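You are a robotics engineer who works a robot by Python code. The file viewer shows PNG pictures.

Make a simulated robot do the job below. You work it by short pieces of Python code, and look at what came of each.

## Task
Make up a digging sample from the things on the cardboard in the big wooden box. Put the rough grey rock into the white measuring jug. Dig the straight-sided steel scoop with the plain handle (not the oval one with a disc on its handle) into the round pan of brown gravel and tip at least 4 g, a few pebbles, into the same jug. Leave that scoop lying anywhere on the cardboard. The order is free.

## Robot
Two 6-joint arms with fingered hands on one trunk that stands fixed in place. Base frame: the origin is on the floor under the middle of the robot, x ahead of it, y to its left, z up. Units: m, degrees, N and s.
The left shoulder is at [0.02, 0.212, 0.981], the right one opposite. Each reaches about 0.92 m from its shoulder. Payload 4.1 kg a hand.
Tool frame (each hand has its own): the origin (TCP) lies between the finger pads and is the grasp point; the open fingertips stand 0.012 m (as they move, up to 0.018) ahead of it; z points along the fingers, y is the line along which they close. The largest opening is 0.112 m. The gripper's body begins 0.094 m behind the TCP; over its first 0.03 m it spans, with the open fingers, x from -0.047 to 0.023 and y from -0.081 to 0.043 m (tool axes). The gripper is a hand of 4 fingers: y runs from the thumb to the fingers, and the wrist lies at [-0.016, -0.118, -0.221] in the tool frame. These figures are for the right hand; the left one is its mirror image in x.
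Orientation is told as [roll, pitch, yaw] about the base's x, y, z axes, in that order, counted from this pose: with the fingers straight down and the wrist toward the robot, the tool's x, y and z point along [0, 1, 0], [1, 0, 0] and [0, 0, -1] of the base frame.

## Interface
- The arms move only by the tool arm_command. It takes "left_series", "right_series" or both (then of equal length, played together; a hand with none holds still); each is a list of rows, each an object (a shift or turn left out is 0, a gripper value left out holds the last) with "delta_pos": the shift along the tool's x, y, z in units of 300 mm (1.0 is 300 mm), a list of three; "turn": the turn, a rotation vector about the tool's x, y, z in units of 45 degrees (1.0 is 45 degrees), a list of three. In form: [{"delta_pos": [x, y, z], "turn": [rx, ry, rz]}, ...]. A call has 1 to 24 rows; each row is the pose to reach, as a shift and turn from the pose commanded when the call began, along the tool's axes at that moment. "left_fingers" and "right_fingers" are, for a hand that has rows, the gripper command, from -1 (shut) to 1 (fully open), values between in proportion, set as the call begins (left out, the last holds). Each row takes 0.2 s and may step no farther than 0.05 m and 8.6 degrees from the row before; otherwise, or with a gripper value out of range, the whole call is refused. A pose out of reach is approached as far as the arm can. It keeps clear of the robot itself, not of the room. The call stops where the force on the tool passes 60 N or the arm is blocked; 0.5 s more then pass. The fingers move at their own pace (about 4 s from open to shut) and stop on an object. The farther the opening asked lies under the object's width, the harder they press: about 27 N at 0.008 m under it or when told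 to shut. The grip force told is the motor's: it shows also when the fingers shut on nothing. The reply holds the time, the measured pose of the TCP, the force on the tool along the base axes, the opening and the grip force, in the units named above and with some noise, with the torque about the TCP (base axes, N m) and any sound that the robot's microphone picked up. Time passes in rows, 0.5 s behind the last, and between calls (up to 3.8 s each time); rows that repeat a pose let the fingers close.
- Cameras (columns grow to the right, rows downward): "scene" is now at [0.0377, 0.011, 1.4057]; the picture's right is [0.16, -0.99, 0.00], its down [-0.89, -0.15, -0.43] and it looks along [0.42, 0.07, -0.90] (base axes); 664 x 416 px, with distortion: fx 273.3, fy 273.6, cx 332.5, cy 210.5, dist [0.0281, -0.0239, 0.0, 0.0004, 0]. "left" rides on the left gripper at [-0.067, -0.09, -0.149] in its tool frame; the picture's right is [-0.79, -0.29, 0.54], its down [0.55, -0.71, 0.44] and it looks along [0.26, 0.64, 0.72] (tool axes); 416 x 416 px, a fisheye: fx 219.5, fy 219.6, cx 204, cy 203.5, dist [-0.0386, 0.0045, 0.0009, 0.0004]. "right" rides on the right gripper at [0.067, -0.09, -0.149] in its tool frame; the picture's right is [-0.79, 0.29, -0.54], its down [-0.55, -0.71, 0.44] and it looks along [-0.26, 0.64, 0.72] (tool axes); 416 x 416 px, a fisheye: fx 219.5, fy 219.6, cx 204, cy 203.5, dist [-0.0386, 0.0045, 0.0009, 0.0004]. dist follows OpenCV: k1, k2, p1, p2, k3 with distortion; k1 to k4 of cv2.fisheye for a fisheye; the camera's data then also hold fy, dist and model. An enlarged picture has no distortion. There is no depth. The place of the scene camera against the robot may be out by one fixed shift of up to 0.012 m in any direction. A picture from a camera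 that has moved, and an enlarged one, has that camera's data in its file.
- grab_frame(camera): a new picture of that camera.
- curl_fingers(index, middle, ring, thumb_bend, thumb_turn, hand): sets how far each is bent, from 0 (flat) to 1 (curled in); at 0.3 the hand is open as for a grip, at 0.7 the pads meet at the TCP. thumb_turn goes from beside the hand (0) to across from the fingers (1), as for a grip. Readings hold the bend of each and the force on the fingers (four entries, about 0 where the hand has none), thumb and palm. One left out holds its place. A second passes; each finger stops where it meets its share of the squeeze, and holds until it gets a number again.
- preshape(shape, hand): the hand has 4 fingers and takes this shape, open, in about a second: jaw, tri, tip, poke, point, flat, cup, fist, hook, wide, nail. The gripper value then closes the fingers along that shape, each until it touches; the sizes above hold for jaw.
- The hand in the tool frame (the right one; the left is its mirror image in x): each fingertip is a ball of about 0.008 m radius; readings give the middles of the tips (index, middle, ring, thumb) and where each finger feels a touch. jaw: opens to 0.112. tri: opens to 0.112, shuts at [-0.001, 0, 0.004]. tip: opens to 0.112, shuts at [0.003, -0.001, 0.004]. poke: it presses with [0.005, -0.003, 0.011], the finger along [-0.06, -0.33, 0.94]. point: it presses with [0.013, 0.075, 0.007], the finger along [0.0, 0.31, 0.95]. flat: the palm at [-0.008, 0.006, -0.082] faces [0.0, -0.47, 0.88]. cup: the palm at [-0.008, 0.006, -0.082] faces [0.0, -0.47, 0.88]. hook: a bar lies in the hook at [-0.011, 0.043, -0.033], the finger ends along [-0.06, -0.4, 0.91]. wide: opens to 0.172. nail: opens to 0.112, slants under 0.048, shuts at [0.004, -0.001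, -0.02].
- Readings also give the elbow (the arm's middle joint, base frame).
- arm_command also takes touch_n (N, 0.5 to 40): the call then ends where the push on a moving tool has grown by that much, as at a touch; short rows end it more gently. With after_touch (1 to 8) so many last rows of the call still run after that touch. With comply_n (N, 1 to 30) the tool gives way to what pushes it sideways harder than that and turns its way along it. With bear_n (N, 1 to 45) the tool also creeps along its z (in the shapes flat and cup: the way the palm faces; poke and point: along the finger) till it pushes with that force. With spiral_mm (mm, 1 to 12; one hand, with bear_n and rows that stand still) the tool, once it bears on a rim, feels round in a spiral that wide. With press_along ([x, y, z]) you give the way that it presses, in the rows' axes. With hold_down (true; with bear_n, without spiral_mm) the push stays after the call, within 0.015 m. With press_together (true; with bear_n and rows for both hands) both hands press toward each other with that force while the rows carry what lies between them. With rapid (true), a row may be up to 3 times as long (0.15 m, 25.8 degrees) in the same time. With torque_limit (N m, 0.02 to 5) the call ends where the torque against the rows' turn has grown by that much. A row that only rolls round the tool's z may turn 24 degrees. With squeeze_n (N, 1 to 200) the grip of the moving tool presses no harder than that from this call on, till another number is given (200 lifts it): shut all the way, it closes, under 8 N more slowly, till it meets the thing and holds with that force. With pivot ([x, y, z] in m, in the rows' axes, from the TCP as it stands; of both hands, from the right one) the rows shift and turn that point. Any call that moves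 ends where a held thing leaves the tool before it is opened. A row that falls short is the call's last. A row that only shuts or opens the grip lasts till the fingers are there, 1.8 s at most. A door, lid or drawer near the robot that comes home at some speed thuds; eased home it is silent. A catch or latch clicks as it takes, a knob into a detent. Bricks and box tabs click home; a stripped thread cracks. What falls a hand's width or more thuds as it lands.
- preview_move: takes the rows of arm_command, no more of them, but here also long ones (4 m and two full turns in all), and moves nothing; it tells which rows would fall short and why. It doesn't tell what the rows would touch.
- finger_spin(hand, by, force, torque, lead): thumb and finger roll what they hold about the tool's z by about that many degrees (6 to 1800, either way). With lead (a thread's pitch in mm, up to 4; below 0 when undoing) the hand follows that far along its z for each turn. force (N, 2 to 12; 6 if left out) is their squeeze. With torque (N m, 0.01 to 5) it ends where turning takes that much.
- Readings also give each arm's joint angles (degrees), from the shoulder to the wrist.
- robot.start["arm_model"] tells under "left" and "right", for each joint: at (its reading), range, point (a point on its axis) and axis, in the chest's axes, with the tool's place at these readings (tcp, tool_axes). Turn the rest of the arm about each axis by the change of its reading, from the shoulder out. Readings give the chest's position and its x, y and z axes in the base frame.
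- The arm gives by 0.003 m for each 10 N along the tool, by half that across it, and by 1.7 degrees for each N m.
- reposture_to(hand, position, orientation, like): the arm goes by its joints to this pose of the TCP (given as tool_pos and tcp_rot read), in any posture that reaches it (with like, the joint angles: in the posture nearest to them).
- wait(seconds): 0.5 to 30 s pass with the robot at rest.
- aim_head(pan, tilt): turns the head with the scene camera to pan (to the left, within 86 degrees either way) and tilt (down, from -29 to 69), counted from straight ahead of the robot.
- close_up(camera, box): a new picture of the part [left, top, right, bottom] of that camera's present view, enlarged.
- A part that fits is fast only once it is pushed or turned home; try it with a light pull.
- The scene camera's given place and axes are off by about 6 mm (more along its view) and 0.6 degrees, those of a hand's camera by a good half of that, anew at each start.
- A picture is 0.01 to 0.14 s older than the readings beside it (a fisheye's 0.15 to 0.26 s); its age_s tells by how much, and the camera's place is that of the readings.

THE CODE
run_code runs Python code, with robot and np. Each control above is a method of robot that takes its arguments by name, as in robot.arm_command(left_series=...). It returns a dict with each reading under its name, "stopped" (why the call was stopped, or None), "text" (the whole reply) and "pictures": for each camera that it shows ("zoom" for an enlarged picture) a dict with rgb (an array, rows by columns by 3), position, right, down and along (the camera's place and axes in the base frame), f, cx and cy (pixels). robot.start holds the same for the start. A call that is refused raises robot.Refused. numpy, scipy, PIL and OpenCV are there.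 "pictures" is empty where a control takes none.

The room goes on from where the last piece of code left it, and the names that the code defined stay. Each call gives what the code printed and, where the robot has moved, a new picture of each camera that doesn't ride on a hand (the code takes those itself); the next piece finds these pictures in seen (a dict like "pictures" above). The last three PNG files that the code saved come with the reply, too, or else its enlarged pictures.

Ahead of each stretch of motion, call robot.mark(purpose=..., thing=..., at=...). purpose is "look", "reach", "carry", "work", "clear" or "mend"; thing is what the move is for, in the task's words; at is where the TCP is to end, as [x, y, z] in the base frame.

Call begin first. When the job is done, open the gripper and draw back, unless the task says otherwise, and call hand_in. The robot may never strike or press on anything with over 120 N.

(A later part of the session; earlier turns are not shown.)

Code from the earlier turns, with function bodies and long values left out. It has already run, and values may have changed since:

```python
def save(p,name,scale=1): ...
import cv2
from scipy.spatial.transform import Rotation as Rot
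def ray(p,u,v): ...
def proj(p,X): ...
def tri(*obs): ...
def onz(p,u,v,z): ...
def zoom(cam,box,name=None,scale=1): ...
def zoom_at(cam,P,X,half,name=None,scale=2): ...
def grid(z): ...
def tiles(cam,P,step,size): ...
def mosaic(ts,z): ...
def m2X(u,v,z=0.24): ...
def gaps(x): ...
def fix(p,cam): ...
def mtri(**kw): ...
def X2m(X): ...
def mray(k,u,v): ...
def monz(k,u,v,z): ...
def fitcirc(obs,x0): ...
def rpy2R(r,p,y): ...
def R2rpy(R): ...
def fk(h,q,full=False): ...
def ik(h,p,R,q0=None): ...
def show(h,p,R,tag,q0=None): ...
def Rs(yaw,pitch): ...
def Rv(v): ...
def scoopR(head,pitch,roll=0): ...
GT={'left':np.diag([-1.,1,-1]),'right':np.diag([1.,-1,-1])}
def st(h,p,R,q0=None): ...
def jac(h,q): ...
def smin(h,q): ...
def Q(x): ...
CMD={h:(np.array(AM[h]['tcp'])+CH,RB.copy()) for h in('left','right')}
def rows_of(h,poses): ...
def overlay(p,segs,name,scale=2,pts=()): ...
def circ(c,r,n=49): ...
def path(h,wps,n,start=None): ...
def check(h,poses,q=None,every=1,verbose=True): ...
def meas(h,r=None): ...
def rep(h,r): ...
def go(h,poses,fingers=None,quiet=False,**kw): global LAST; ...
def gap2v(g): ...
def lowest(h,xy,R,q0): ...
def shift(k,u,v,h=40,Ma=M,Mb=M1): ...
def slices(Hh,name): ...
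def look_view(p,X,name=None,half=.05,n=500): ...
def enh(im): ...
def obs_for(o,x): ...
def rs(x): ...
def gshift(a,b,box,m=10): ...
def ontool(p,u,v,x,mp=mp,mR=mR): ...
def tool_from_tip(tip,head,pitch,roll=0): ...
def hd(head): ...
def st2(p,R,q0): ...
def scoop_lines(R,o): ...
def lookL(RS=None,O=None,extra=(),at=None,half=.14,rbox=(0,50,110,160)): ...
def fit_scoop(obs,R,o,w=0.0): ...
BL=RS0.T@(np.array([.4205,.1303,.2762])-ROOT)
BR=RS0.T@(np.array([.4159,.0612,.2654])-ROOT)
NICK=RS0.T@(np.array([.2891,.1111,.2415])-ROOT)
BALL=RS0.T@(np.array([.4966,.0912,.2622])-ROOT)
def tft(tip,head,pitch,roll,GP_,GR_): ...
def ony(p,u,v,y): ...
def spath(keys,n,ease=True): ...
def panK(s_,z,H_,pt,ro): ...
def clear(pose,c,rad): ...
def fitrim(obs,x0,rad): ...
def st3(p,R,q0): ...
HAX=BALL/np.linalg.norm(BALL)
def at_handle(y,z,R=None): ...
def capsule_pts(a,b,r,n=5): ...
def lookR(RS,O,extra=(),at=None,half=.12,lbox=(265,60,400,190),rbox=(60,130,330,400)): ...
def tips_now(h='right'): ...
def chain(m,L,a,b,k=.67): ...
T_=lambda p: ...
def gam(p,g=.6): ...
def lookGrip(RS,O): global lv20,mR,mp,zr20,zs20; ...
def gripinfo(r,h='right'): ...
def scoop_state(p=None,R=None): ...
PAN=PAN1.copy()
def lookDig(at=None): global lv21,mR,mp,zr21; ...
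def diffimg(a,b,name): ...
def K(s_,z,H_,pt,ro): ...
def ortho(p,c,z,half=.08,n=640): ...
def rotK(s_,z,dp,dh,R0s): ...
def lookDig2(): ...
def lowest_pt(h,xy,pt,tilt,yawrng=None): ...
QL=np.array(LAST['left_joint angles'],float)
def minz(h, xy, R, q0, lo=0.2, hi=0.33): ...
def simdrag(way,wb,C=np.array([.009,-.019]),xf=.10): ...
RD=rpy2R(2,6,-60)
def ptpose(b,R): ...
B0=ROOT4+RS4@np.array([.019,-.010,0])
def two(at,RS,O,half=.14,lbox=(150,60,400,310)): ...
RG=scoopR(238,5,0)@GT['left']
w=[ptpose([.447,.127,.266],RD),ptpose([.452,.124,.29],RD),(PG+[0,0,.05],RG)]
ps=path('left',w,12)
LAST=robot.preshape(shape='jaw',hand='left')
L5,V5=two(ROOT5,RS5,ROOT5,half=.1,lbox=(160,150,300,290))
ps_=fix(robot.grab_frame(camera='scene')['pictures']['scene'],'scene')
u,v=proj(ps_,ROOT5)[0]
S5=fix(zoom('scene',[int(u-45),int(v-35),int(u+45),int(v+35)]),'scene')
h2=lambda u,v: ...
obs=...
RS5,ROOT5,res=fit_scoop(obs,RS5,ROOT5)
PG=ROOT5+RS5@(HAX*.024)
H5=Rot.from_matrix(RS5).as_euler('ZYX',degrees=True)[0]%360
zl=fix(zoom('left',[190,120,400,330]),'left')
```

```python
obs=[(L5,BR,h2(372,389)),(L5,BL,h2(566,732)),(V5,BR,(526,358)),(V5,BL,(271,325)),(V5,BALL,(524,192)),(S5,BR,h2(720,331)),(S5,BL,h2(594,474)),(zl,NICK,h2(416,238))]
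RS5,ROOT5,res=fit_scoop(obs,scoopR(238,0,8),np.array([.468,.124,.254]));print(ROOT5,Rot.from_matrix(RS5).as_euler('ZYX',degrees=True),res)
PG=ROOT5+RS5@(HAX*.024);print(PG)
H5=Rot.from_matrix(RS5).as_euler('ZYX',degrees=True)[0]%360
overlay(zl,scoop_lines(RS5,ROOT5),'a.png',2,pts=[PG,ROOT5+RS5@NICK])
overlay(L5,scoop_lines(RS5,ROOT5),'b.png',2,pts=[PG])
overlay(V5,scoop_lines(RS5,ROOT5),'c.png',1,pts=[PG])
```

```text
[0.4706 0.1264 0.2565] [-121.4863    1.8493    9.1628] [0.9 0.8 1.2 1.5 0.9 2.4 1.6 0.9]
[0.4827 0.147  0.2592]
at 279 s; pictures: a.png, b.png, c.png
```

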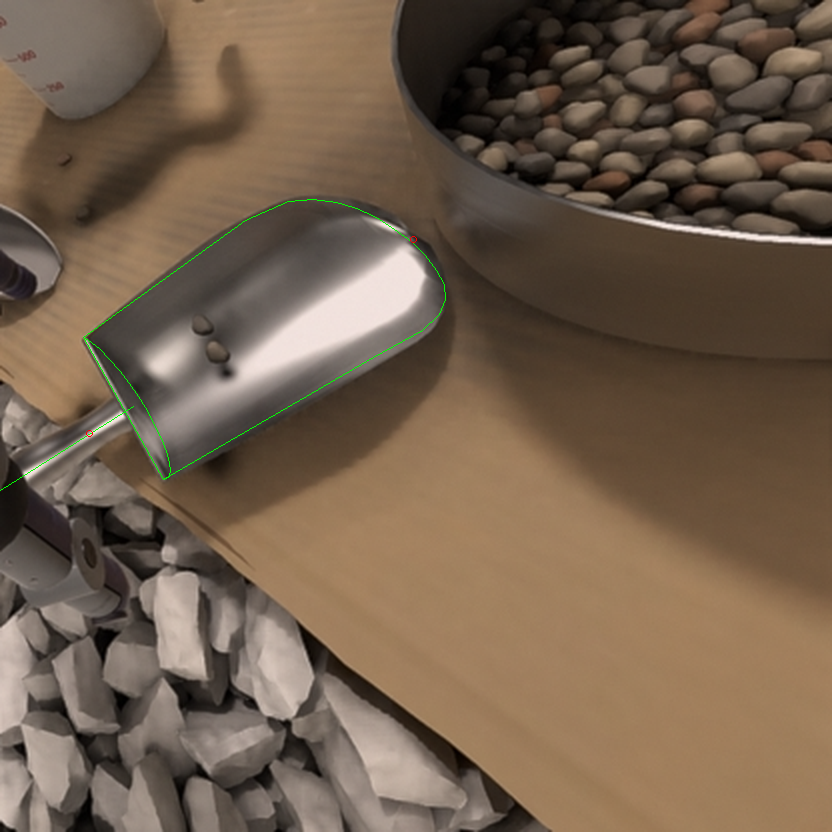

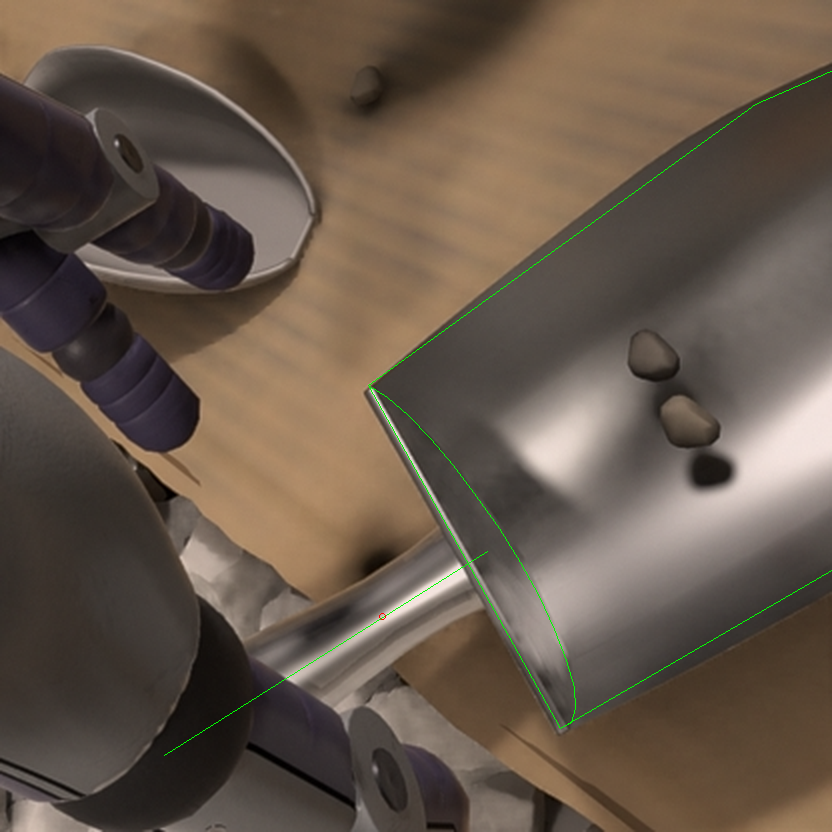

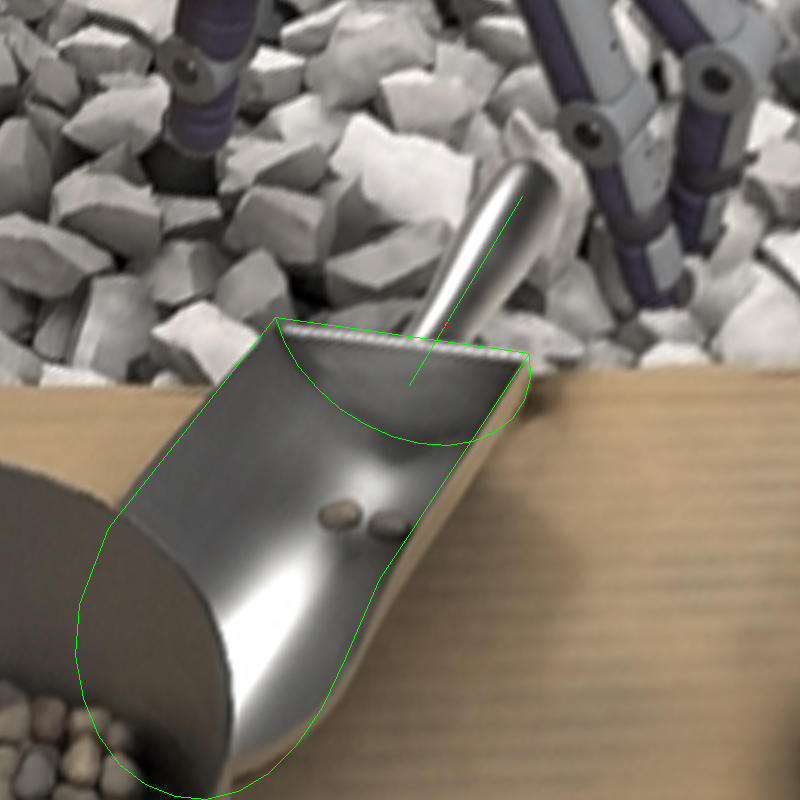

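```python
PG=ROOT5+RS5@(HAX*.0245);PG[2]=.2605
RG=scoopR(H5+.8,5.5,2)@GT['left']
ps=path('left',[(PG,RG)],14);check('left',ps,every=7)
robot.mark(purpose='reach',thing='straight-sided steel scoop',at=[float(a) for a in PG])
r=go('left',ps,fingers=gap2v(.03),touch_n=5)
mp,mR=meas('left');tp=[mp+mR@np.array(t) for t in r['left_fingertips']]
print('handle in tool',[np.round((ROOT5+RS5@(HAX*s)-mp)@mR*1000,1) for s in(.017,.0245,.035,.053)])
L6=fix(zoom('left',[170,150,310,290]),'left');overlay(L6,scoop_lines(RS5,ROOT5),'a.png',2,pts=tp)
R_=fix(robot.grab_frame(camera='right')['pictures']['right'],'right');u,v=proj(R_,PG)[0]
zr=fix(zoom('right',[u-35,v-35,u+35,v+35]),'right');V6=look_view(zr,PG,half=.06,n=800);overlay(V6,scoop_lines(RS5,ROOT5),'b.png',1,pts=tp)
```

```text
0 [0.48  0.145 0.305] [  5.  -0. -32.] [ 13. 108.  74. -10. -35. -43.] e0.0 dq1 s0.084 step 0.001 0.0
7 [0.482 0.146 0.278] [  5.  -1. -31.] [ 15. 112.  67. -13. -34. -42.] e0.0 dq1 s0.080 step 0.005 0.2
13 [0.483 0.147 0.26 ] [  6.  -2. -31.] [ 17. 116.  61. -15. -33. -40.] e0.0 dq0 s0.075 step 0.001 0.0
stopped None t 283.7
  left_tool_pos [0.4838, 0.1467, 0.2613]
  left_tcp_rot [5.8, -2.0, -31.3]
  left_force [-0.6, 0.9, 0.2]
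  left_wrist_torque [-0.02, -0.02, 0.01]
  left_finger_gap 0.0299
  left_gripper_force 0.1
  left_shape jaw
  left_bend [0.59, 0.59, 0.59, 0.59, 1.0]
  left_finger forces [0.0, 0.1, 0.0, 0.0, 0.0, 0.1]
  left_fingertips [[-0.0078, 0.0234, 0.0044], [0.0114, 0.0231, 0.0045], [0.0307, 0.0238, 0.0013], [0.0002, -0.0225, 0.0025]]
  left_joint angles [16.5, 115.7, 0.0, 61.5, -15.3, -32.8, -40.7]
  left joints allow a turn about the tool's z of [30.0, -10.0]
err mm [ 0.9 -0.7  0.8] deg 0.5
handle in tool [array([-7.6, -1.1,  2.1]), array([-0.1, -1.2,  2. ]), array([10.4, -1.3,  1.9]), array([28.4, -1.6,  1.7])]
at 284 s; pictures: scene, a.png, b.png
```

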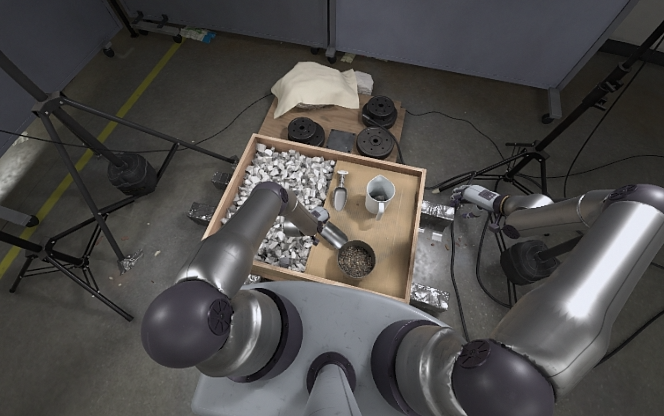

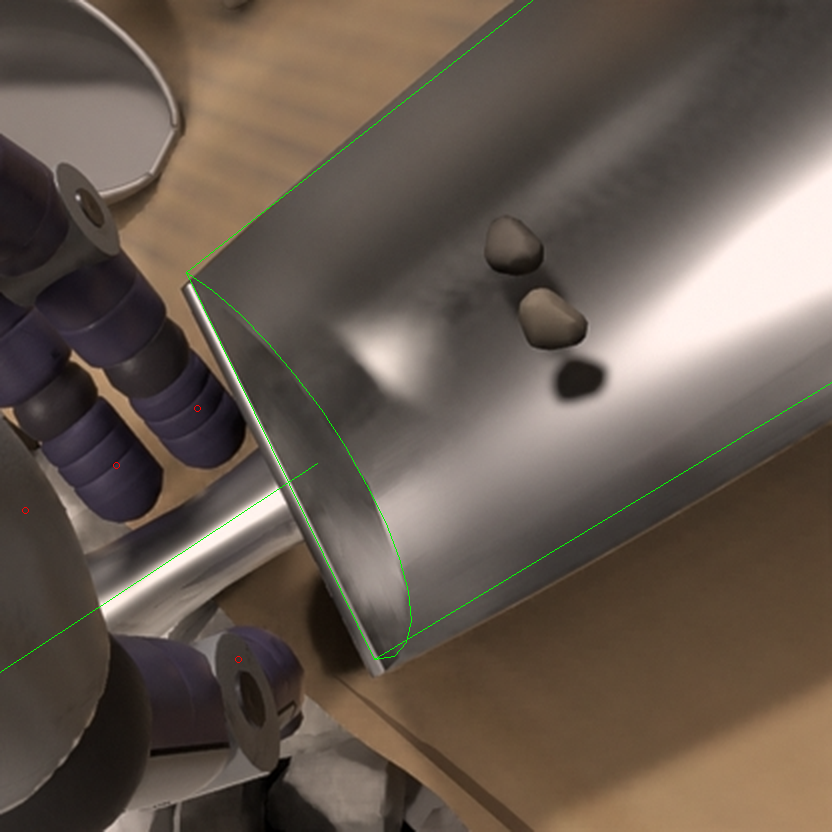

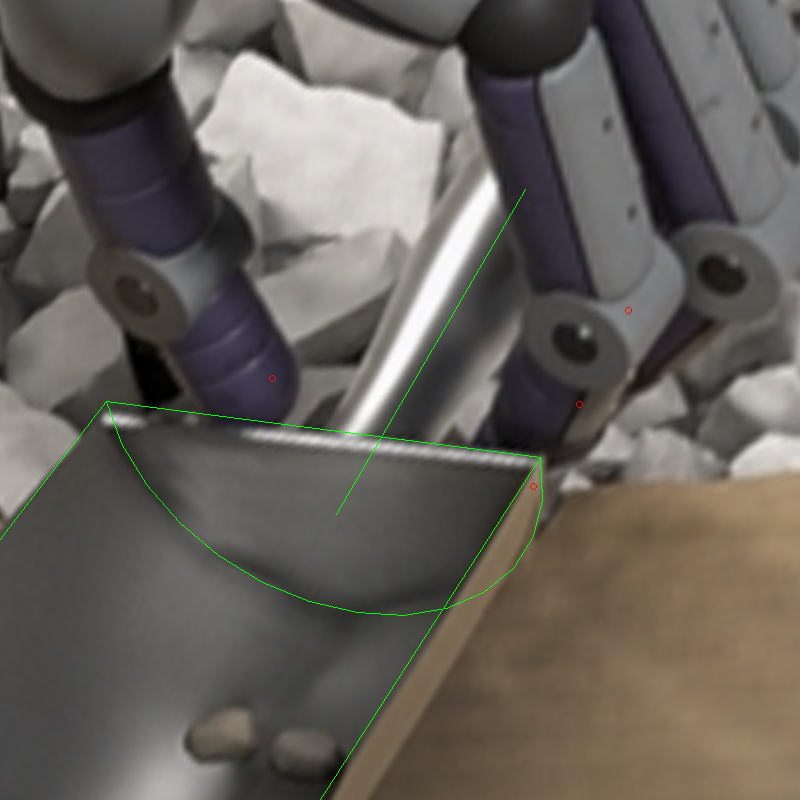

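```python
r=go('left',[CMD['left']]*3,fingers=-1,squeeze_n=10)
gripinfo(r,'left')
```

```text
stopped None t 289.9
  left_tool_pos [0.4837, 0.1465, 0.2612]
  left_tcp_rot [5.8, -2.0, -31.3]
  left_force [-0.9, 1.2, 0.0]
  left_mean force [0.15, -0.1, 0.08]
  left_wrist_torque [-0.05, 0.01, 0.0]
  left_finger_gap 0.0123
  left_gripper_force 10.5
  left_shape jaw
  left_bend [0.67, 0.67, 0.68, 0.65, 1.0]
  left_finger forces [5.4, 3.5, 0.8, 0.0, 9.4, 0.0]
  left_fingertips [[-0.0078, 0.0122, 0.0042], [0.0111, 0.0124, 0.0038], [0.0292, 0.0117, 0.0003], [-0.0011, -0.0152, 0.0029]]
  left_touch [[-0.0079, 0.0082, 0.003], [0.0111, 0.0064, 0.0035], [0.0297, 0.0046, 0.0008], [0.0006, -0.0092, 0.0026]]
  left_joint angles [16.5, 115.8, 0.0, 61.5, -15.3, -32.8, -40.7]
  left joints allow a turn about the tool's z of [30.0, -10.0]
err mm [ 0.8 -0.9  0.7] deg 0.5
   idx 5.4 N  out-angle -17  x-angle -1
   mid 3.5 N  out-angle -3  x-angle 0
   ring 0.8 N  out-angle 4  x-angle 4
   thumb 9.4 N  out-angle -3  x-angle 16
at 290 s; pictures: scene
```

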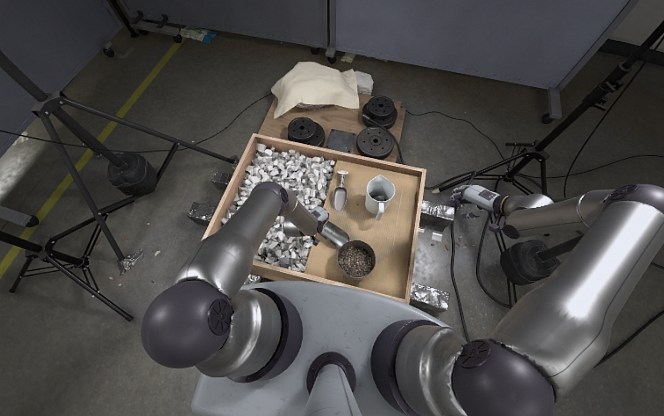

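```python
HAND='left'
mp,mR=meas('left');GR=RS5.T@mR;GP=RS5.T@(mp-(ROOT5-[0,0,.001]));print(GP,Rot.from_matrix(GR@GT['left'].T).as_euler('ZYX',degrees=True),scoop_state())
g=robot.grab_frame(camera='left');print(list(g.keys()))
s0=scoop_state()
def dig_keys(H,ro):
    return [[s0[0]+.014,s0[1]+.022,s0[2]+.02,s0[3],s0[4],s0[5]],[.41,.045,.335,228,5,8],[.385,.0,.36,200,22,7],panK(-.005,.335,H+20,45,ro),panK(-.012,.285,H,55,ro)]
for H in(160,150,140):
    print(H);ps=spath(dig_keys(H,7),24);check('left',ps,every=3);print([clear(p,PAN,.077) for p in ps])
```

```text
[-0.0242  0.0014  0.0048] [-0.2461  3.9586 -7.187 ] [  0.4044   0.0142   0.238  238.925    1.5527   9.1546]
['stopped', 'text', 'taken', 'pictures']
160
0 [0.488 0.154 0.265] [  6.  -2. -31.] [ 17. 115.  62. -16. -32. -40.] e0.0 dq1 s0.074 step 0.009 0.0
3 [0.499 0.171 0.301] [  6.  -2. -32.] [ 17. 108.  71. -16. -34. -41.] e0.0 dq5 s0.079 step 0.019 1.2
6 [0.513 0.157 0.37 ] [  9.  -1. -43.] [ 12.  97.  84. -16. -34. -49.] e0.0 dq3 s0.082 step 0.018 4.3
9 [0.521 0.101 0.409] [ 18.  -0. -58.] [  4.  94.  90. -13. -36. -61.] e0.0 dq4 s0.088 step 0.027 6.4
12 [0.506 0.032 0.442] [ 29.   0. -73.] [ -5.  94.  98. -11. -47. -74.] e0.0 dq5 s0.106 step 0.024 6.1
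15 [ 0.459 -0.019  0.458] [ 44.  -0. -84.] [-12. 100. 106. -11. -69. -87.] e0.0 dq7 s0.108 step 0.022 5.9
18 [ 0.436 -0.045  0.451] [ 53.  -0. -96.] [ -9. 105. 106. -22. -76. -99.] e0.0 dq5 s0.097 step 0.010 4.6
21 [ 0.426 -0.059  0.432] [  58.   -0. -106.] [  -2.  108.  102.  -36.  -71. -106.] e0.0 dq4 s0.095 step 0.008 3.1
23 [ 0.424 -0.063  0.423] [  59.   -0. -110.] [   1.  109.  100.  -42.  -68. -108.] e0.0 dq2 s0.093 step 0.004 1.6
[9.3, 20.5, 27.2, 29.3, 30.5, 30.0, 32.0, 32.2, 32.3, 34.0, 37.7, 41.6, 45.3, 49.1, 53.5, 55.9, 56.7, 54.6, 51.0, 47.1, 41.8, 36.8, 32.5, 29.6]
150
0 [0.488 0.155 0.265] [  6.  -2. -31.] [ 17. 115.  62. -16. -32. -40.] e0.0 dq1 s0.074 step 0.010 0.0
3 [0.499 0.171 0.305] [  6.  -2. -32.] [ 17. 107.  72. -16. -34. -42.] e0.0 dq5 s0.079 step 0.021 1.5
6 [0.514 0.154 0.374] [ 10.  -1. -44.] [ 12.  97.  85. -16. -34. -50.] e0.0 dq3 s0.082 step 0.017 4.5
9 [0.52  0.089 0.416] [ 19.  -0. -60.] [  2.  94.  91. -12. -38. -63.] e0.0 dq5 s0.092 step 0.030 6.9
12 [0.501 0.019 0.446] [ 31.   0. -77.] [ -6.  95.  99. -13. -49. -76.] e0.0 dq5 s0.108 step 0.024 6.7
15 [ 0.46  -0.033  0.458] [ 43.  -0. -92.] [-10.  99. 105. -18. -63. -89.] e0.0 dq4 s0.109 step 0.020 6.2
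18 [ 0.434 -0.061  0.453] [  52.   -0. -105.] [  -6.  103.  106.  -32.  -67. -100.] e0.0 dq5 s0.100 step 0.011 5.0
21 [ 0.421 -0.074  0.432] [  57.   -0. -116.] [   1.  106.  101.  -46.  -62. -106.] e0.0 dq5 s0.092 step 0.008 3.2
23 [ 0.418 -0.077  0.423] [  59.   -0. -120.] [   4.  107.   98.  -53.  -59. -107.] e0.0 dq3 s0.087 step 0.004 1.7
[9.9, 21.5, 27.5, 29.6, 30.5, 30.5, 32.1, 32.0, 32.6, 35.6, 39.8, 43.6, 47.1, 50.5, 53.9, 55.8, 56.7, 55.6, 52.1, 47.6, 41.8, 36.6, 32.4, 29.6]
140
0 [0.488 0.155 0.266] [  6.  -2. -31.] [ 17. 115.  62. -16. -32. -40.] e0.0 dq1 s0.074 step 0.011 0.0
3 [0.5   0.171 0.31 ] [  6.  -2. -33.] [ 17. 106.  73. -16. -34. -42.] e0.0 dq6 s0.080 step 0.023 1.9
6 [0.515 0.149 0.378] [ 11.  -1. -46.] [ 11.  96.  85. -15. -34. -51.] e0.0 dq3 s0.082 step 0.018 4.9
9 [0.518 0.076 0.423] [ 22.   0. -63.] [  0.  94.  93. -11. -40. -66.] e0.0 dq5 s0.095 step 0.032 7.4
12 [0.497 0.006 0.448] [ 33.   0. -81.] [ -7.  95.  99. -15. -49. -78.] e0.0 dq4 s0.107 step 0.025 7.1
15 [ 0.459 -0.047  0.458] [ 43.  -0. -99.] [ -9.  98. 105. -26. -58. -90.] e0.0 dq4 s0.106 step 0.020 6.6
18 [ 0.431 -0.076  0.454] [  51.   -0. -115.] [  -4.  101.  105.  -41.  -59. -100.] e0.0 dq6 s0.095 step 0.011 5.4
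21 [ 0.414 -0.087  0.432] [  57.   -0. -126.] [   3.  105.   99.  -58.  -54. -103.] e0.0 dq5 s0.080 step 0.009 3.5
23 [ 0.409 -0.089  0.423] [  59.   -0. -130.] [   6.  107.   95.  -66.  -52. -102.] e0.0 dq3 s0.073 step 0.004 1.8
[10.5, 22.6, 27.9, 29.9, 30.4, 31.3, 32.1, 31.9, 33.5, 37.8, 42.0, 45.5, 48.5, 51.8, 54.2, 55.8, 56.7, 56.3, 53.0, 48.3, 42.1, 36.6, 32.3, 29.6]
at 294 s; pictures: none, as the robot has not moved
```

```python
HD=152
ps=spath(dig_keys(HD,7),24)
robot.mark(purpose='carry',thing='straight-sided steel scoop',at=[float(a) for a in ps[-1][0]])
r=go('left',[CMD['left']],fingers=-1,squeeze_n=25);gripinfo(r,'left')
ft=np.array(r['left_fingertips'])
if r['left_finger_gap']>.009 and ft[0,1]-ft[3,1]>.024:
    r=go('left',ps);gripinfo(r,'left')
    L,zl,lv=lookL(at=PAN+[0.02,0,0.01],half=.13,rbox=(20,50,130,160))
```

```text
stopped None t 294.5
  left_tool_pos [0.4837, 0.1464, 0.2612]
  left_tcp_rot [6.0, -2.0, -31.4]
  left_force [-0.5, 0.3, 0.3]
  left_mean force [0.14, -0.18, -0.08]
  left_wrist_torque [0.04, -0.04, 0.02]
  left_finger_gap 0.0111
  left_gripper_force 25.1
  left_shape jaw
  left_bend [0.67, 0.67, 0.68, 0.65, 1.0]
  left_finger forces [12.4, 7.2, 2.3, 0.0, 21.9, 0.1]
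  left_fingertips [[-0.0078, 0.0122, 0.0042], [0.0107, 0.0107, 0.0041], [0.0291, 0.0124, -0.0011], [-0.0001, -0.0149, 0.0024]]
  left_touch [[-0.0084, 0.008, 0.002], [0.0107, 0.0059, 0.002], [0.0287, 0.0063, -0.0005], [0.0005, -0.0085, 0.0021]]
  left_joint angles [16.5, 115.8, 0.0, 61.5, -15.3, -32.8, -40.7]
  left joints allow a turn about the tool's z of [30.0, -10.0]
err mm [ 0.8 -1.   0.7] deg 0.7
   idx 12.4 N  out-angle -28  x-angle -8
   mid 7.2 N  out-angle -24  x-angle 0
   ring 2.3 N  out-angle 6  x-angle -4
   thumb 21.9 N  out-angle -3  x-angle 5
stopped None t 299.8
  left_tool_pos [0.4179, -0.0765, 0.4224]
  left_tcp_rot [59.1, -0.2, -117.7]
  left_force [-0.2, 0.6, -0.3]
  left_wrist_torque [-0.01, -0.02, 0.01]
  left_finger_gap 0.0103
  left_gripper_force 24.7
  left_shape jaw
  left_bend [0.67, 0.67, 0.68, 0.65, 1.0]
  left_finger forces [12.8, 7.6, 2.8, 0.1, 23.4, 0.1]
  left_fingertips [[-0.0078, 0.0122, 0.0042], [0.0107, 0.0107, 0.0041], [0.0293, 0.0099, -0.0018], [-0.001, -0.0139, 0.0029]]
  left_touch [[-0.0087, 0.0079, 0.0022], [0.011, 0.0063, 0.0022], [0.029, 0.0067, -0.0001], [0.0003, -0.0086, 0.002]]
  left_joint angles [3.0, 107.8, 0.0, 98.4, -50.5, -61.4, -107.2]
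  left joints allow a turn about the tool's z of [60.0, -30.0]
err mm [-1.1 -2.2 -0.2] deg 0.2
   idx 12.8 N  out-angle -25  x-angle -12
   mid 7.6 N  out-angle -23  x-angle 4
   ring 2.8 N  out-angle 28  x-angle -5
   thumb 23.4 N  out-angle -10  x-angle 14
at 301 s; pictures: scene, l.png, b.png, c.png
```

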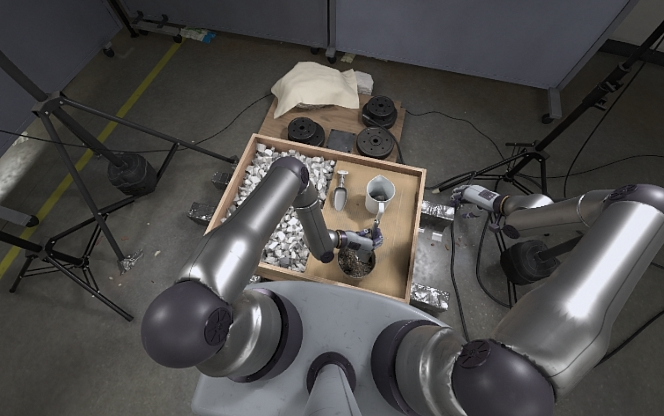

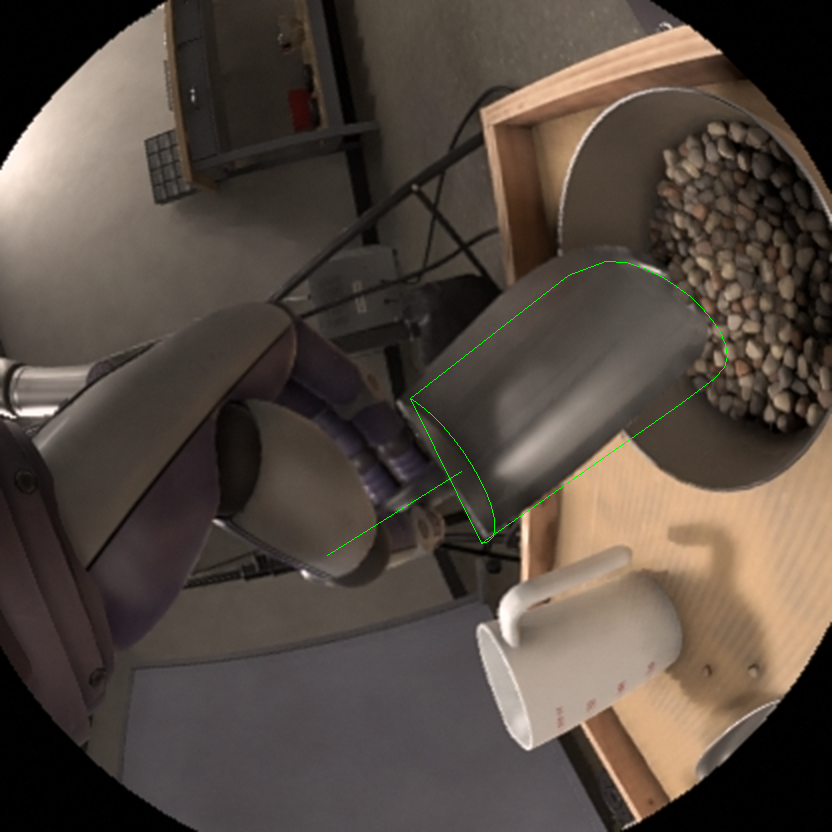

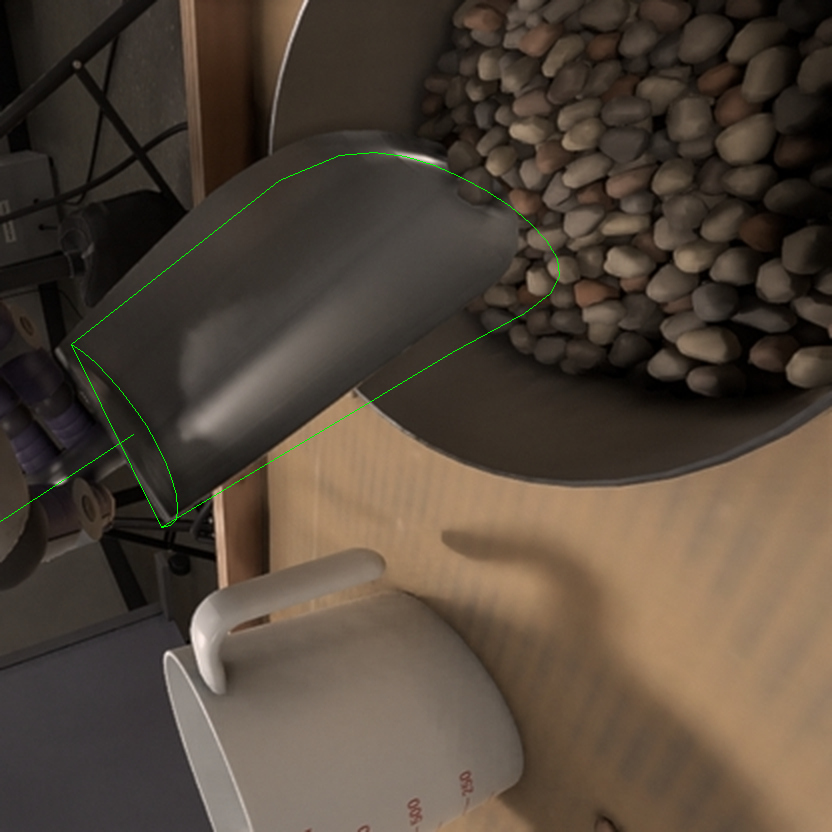

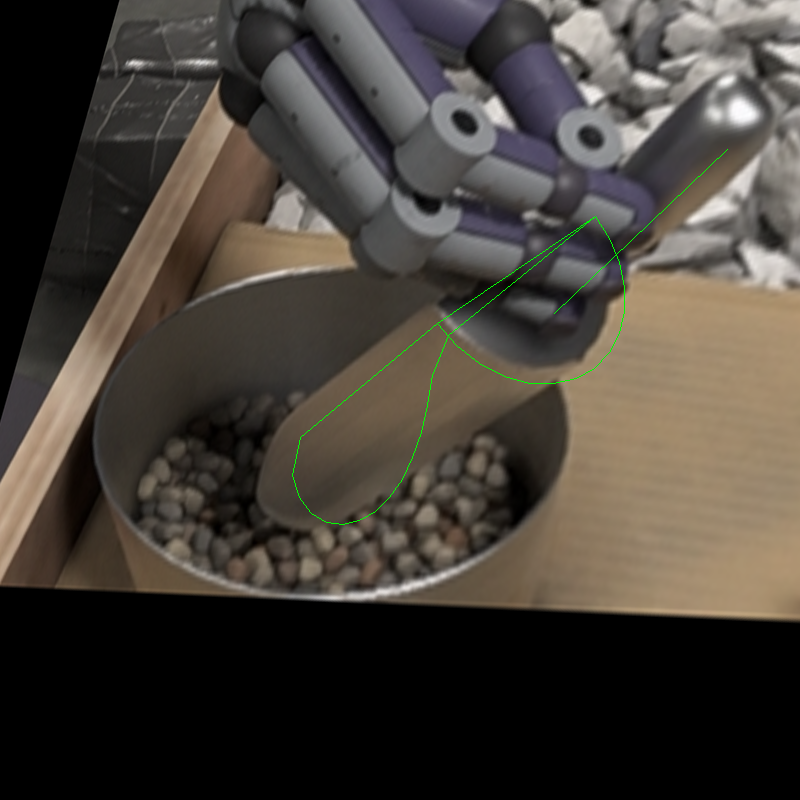

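```python
def bright(p,g=.6):
    q=dict(p);q['rgb']=(255*(p['rgb']/255.)**g).astype(np.uint8);return q
L7=fix(zoom('left',[185,105,365,285]),'left');overlay(bright(L7),[],'a.png',2.5)
R_=fix(robot.grab_frame(camera='right')['pictures']['right'],'right');at=PAN+[.035,-.01,.03];u,v=proj(R_,at)[0];print(u,v)
zr=fix(zoom('right',[max(0,u-60),v-60,max(0,u-60)+120,v+60]),'right');V7=look_view(zr,at,half=.12,n=900);overlay(bright(V7,.7),[],'b.png',1)
ps_=fix(robot.grab_frame(camera='scene')['pictures']['scene'],'scene');u,v=proj(ps_,PAN)[0];print(u,v)
S7=fix(zoom('scene',[int(u-40),int(v-38),int(u+40),int(v+24)]),'scene');overlay(bright(S7,.7),[circ(PAN,.077)],'c.png',2)
```

```text
28.430149977706662 133.41865158293473
356.4968276743328 258.3824626325235
at 306 s; pictures: a.png, b.png, c.png
```

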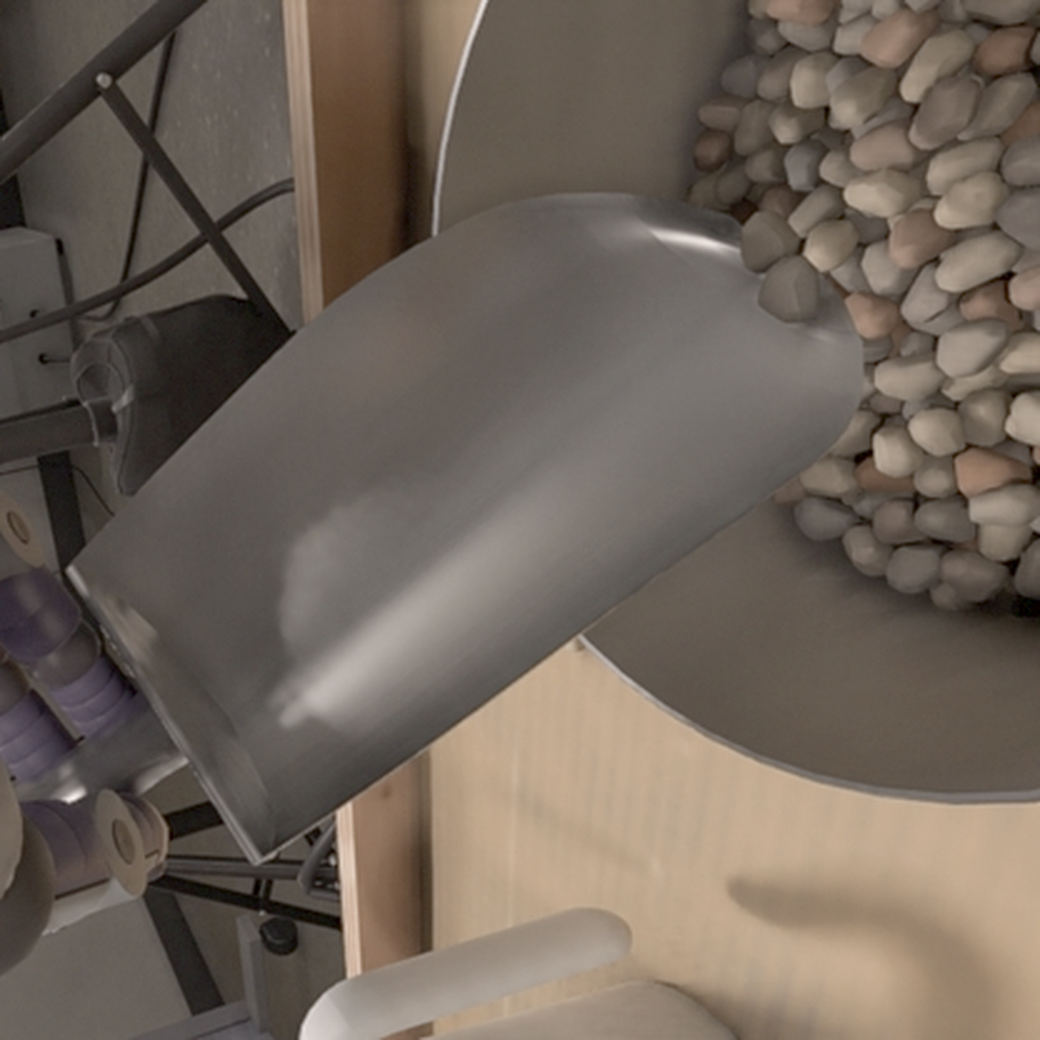

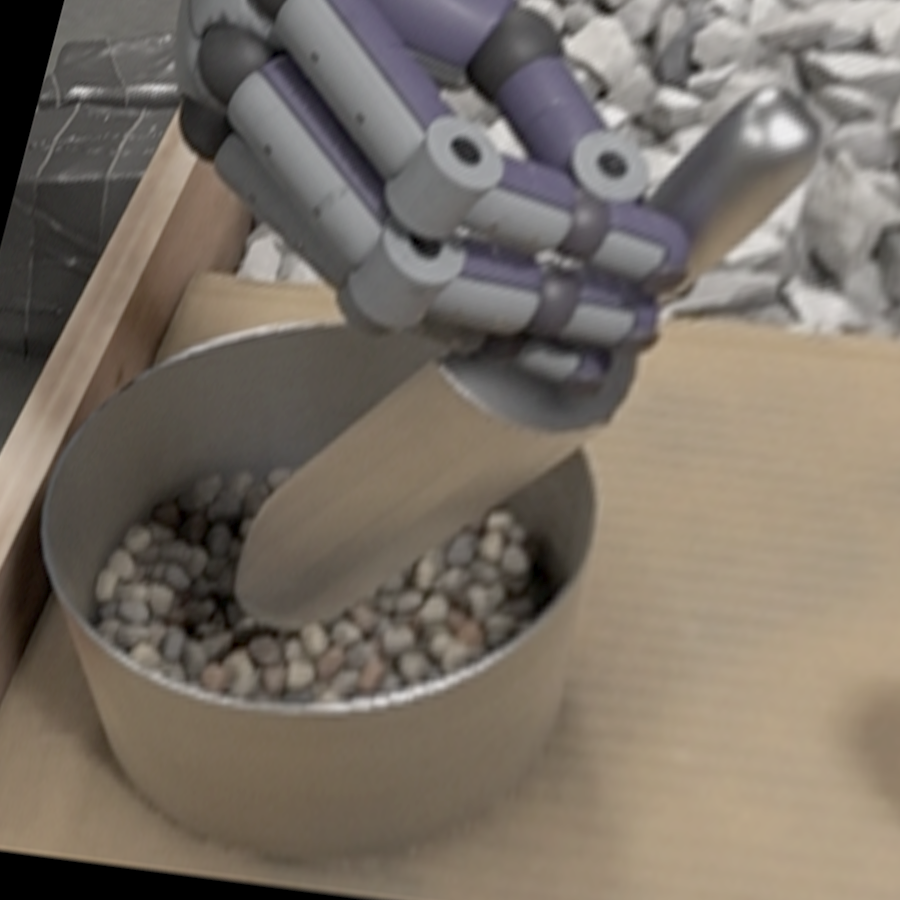

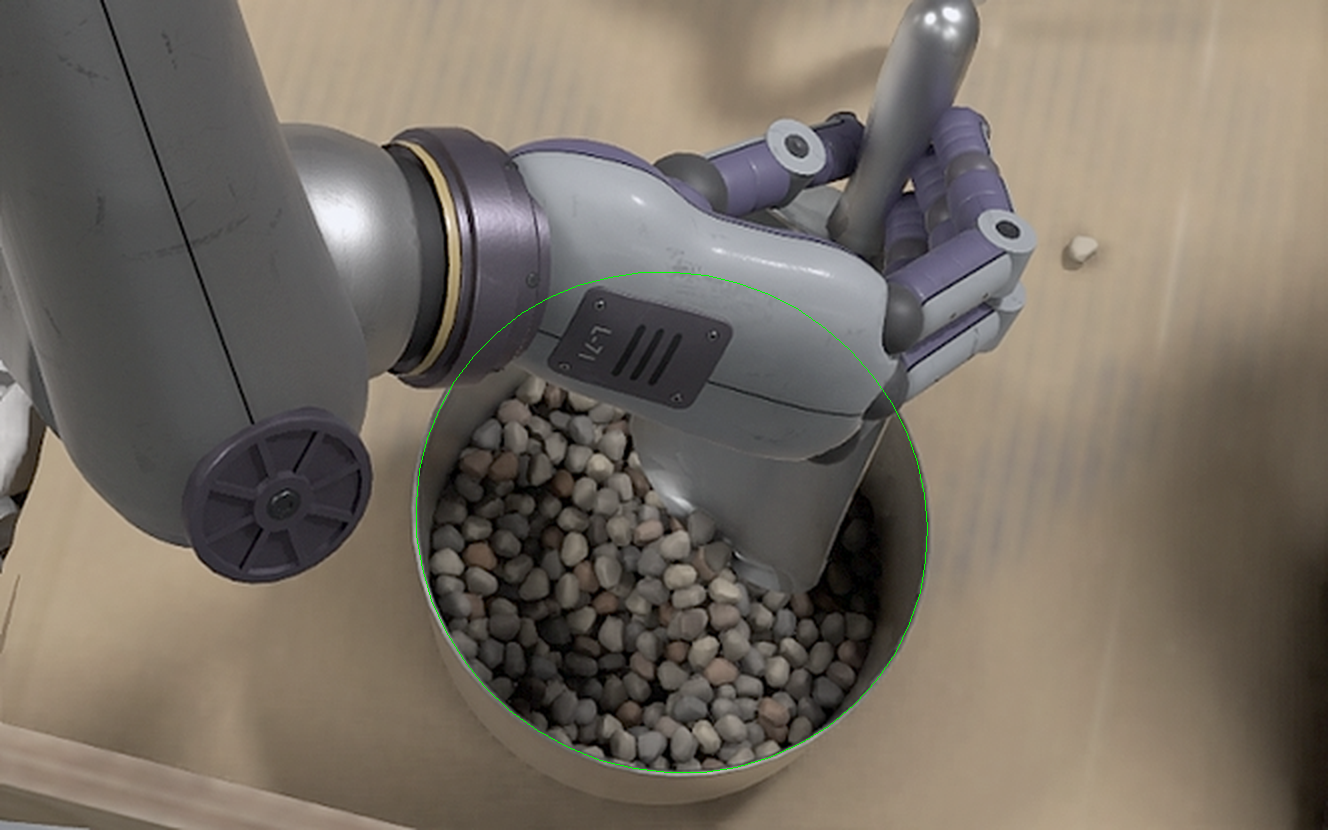

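```python
hs=lambda u,v,s:((u+.5)/s-.5,(v+.5)/s-.5)
mp,mR=meas('left');RS=mR@GR.T;O=mp-RS@GP
obs=[(L7,BR,hs(72,570,2.5)),(L7,BL,hs(258,860,2.5)),(L7,NICK,hs(790,262,2.5)),(V7,BR,(442,366)),(V7,BALL,(770,140)),(S7,BALL,hs(942,28,2))]
Rn,On,res=fit_scoop(obs,RS,O);print(res,Rot.from_matrix(Rn).as_euler('ZYX',degrees=True),On-O)
GR=Rn.T@mR;GP=Rn.T@(mp-On);print(GP,Rot.from_matrix(GR@GT['left'].T).as_euler('ZYX',degrees=True),scoop_state(mp,mR),scoop_state())
overlay(gam(L7),scoop_lines(Rn,On),'a.png',2.5);overlay(gam(S7),scoop_lines(Rn,On),'b.png',2)
# height map by plane sweep: left camera against scene camera
LZ=fix(zoom('left',[266,50,416,230]),'left')
gx,gy=np.meshgrid(np.arange(-.07,.0701,.0005),np.arange(-.07,.0701,.0005),indexing='ij')
def warp(p,z):
    X=np.stack([gx+PAN[0],gy+PAN[1],0*gx+z],-1).reshape(-1,3);uv=proj(p,X).reshape(*gx.shape,2).astype(np.float32)
    im=np.log(cv2.remap(p['rgb'].astype(np.float32),uv[...,0],uv[...,1],cv2.INTER_LINEAR)+12);return im-cv2.GaussianBlur(im,(0,0),12)
def hmap(pa,pb,zs=np.arange(.245,.29,.001)):
    sc=[]
    for z in zs:
        a,b=warp(pa,z),warp(pb,z);G=lambda x:cv2.GaussianBlur(x.sum(-1),(0,0),14)
        sc.append(G(a*b)/np.sqrt(G(a*a)*G(b*b)+1e-9))
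    sc=np.array(sc);Z=zs[sc.argmax(0)];C=sc.max(0)
    print('rows x=+.05..-.06, cols y=+.06..-.06')
    for i in range(240,19,-20): print('%+.2f'%gx[i,0],' '.join(('%3d'%(Z[i,j]*1000) if C[i,j]>.4 and np.hypot(gx[i,j],gy[i,j])<.066 else '  .') for j in range(260,19,-20)))
hmap(LZ,S7)
```

```text
[0.8 0.7 0.6 0.4 1.4 1.2] [161.4767  54.1361  14.1041] [-0.0024  0.0017  0.0028]
[-0.0233  0.0036  0.0008] [-5.6868  3.9836 -6.5175] [  0.3435  -0.0516   0.2887 161.4767  54.1361  14.1041] [  0.3445  -0.0491   0.2891 161.3029  54.0109  13.911 ]
rows x=+.05..-.06, cols y=+.06..-.06
+0.05   .   . 267 267   .   .   .   .   .   .   .   .   .
+0.04   . 265 266 266 266   .   .   .   .   .   .   .   .
+0.03   . 265 266 266 265   .   .   .   .   .   .   .   .
+0.02 265 266 266 266 265   .   . 265   .   .   .   .   .
+0.01   . 265 266 266 265 263 264 265   .   .   .   .   .
+0.00   . 265 265 266 266 264 264 265 265   .   .   .   .
-0.01   . 265 265 265 265   . 259 264 264 263 261 261   .
-0.02   . 265 265 265 259 258 259 263 264 263 261 261 261
-0.03   .   . 267   . 259 257 257 260 263 263 261 261   .
-0.04   .   . 269 266 259 258 258 257   .   .   .   .   .
-0.05   .   . 270 267 263 261   .   .   .   .   .   .   .
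-0.06   .   .   .   .   . 262 270 269   .   .   .   .   .
at 310 s; pictures: a.png, b.png
```

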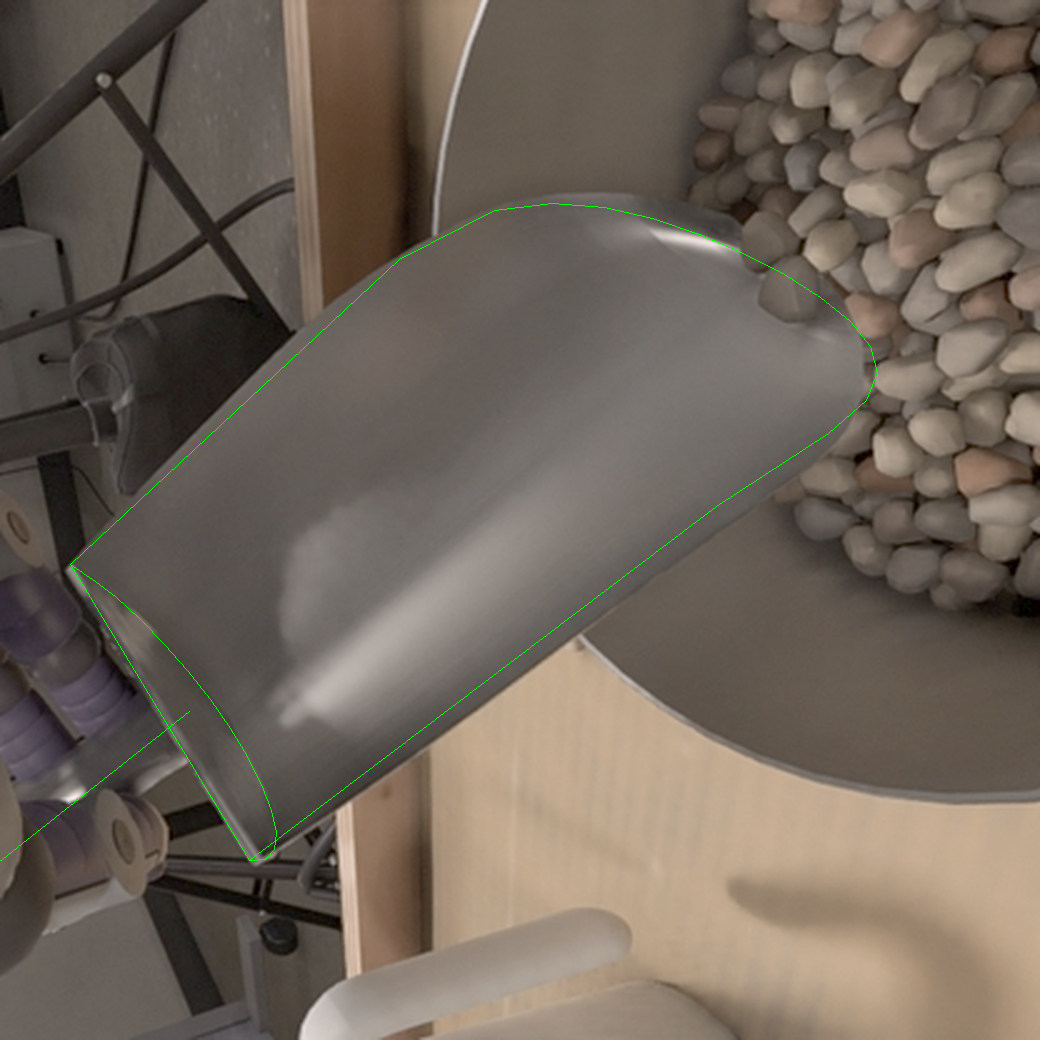

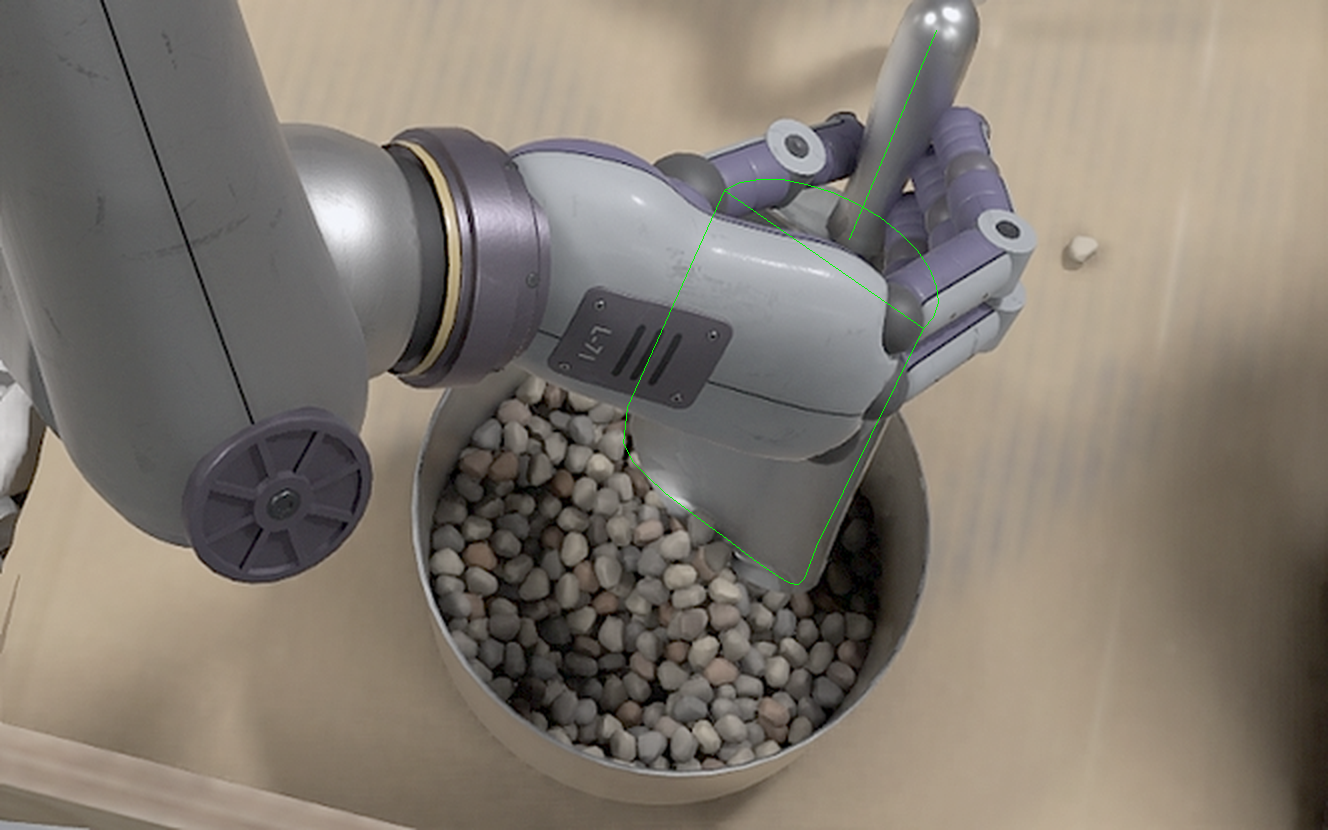

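```python
q0=np.array(LAST['left_joint angles'],float)
for ro in(0,8):
  print('roll',ro)
  for H in(110,120,130,140,150):
    row=[]
    for dx,dy,z,pt in((-.016,.0,.257,58),(-.03,.024,.257,56),(-.031,.026,.272,38),(-.02,.02,.31,25)):
        po=tool_from_tip([PAN[0]+dx,PAN[1]+dy,z],H,pt,ro);row.append(st2(*po,q0)+' c%3d'%clear(po,PAN,.077))
    print(H,' |'.join(row))
```

```text
roll 0
110   110 85 -104 -37 -94 0.04 c 26 |  108 89 -104 -34 -97 0.04 c 12 |   107 86 -98 -24 -78 0.03 c 16 |  108 74 -136 -22 -26 0.02 c 31
120   109 91 -83 -41 -108 0.05 c 27 |  108 94 -82 -39 -110 0.05 c 16 |   107 89 -75 -27 -90 0.04 c 20 |  106 80 -107 -19 -46 0.02 c 32
130   110 94 -66 -48 -116 0.07 c 28 |  109 97 -66 -46 -118 0.07 c 19 |   106 91 -59 -32 -97 0.06 c 25 |   104 84 -80 -19 -62 0.03 c 33
140   111 96 -53 -56 -120 0.08 c 30 |  110 99 -54 -54 -122 0.08 c 23 |  106 93 -47 -37 -100 0.07 c 30 |   104 85 -61 -22 -72 0.04 c 33
150   113 98 -42 -66 -120 0.09 c 31 | 112 101 -44 -64 -123 0.09 c 20 |  107 94 -36 -43 -102 0.09 c 25 |   103 86 -45 -25 -78 0.05 c 32
roll 8
110   113 71 -131 -44 -70 0.05 c 29 |  111 76 -132 -41 -70 0.05 c 13 |  111 70 -137 -34 -43 0.04 c 18 |  113 56 -154 -41 -11 0.05 c 31
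120   111 81 -109 -41 -86 0.04 c 30 |  109 85 -110 -38 -87 0.04 c 15 |  109 79 -114 -30 -59 0.03 c 21 |  110 64 -142 -33 -16 0.04 c 32
130   110 88 -88 -43 -100 0.05 c 30 |  108 91 -88 -40 -102 0.05 c 19 |   107 85 -90 -30 -75 0.04 c 25 |  107 72 -122 -27 -29 0.03 c 33
140   110 92 -71 -49 -110 0.07 c 31 |  109 95 -72 -47 -112 0.07 c 22 |   106 89 -70 -34 -86 0.05 c 30 |   105 80 -95 -24 -47 0.03 c 32
150   111 95 -57 -57 -115 0.08 c 33 |  110 98 -59 -55 -117 0.08 c 21 |   106 91 -56 -39 -92 0.07 c 25 |   103 84 -72 -26 -61 0.04 c 32
at 310 s; pictures: none, as the robot has not moved
```

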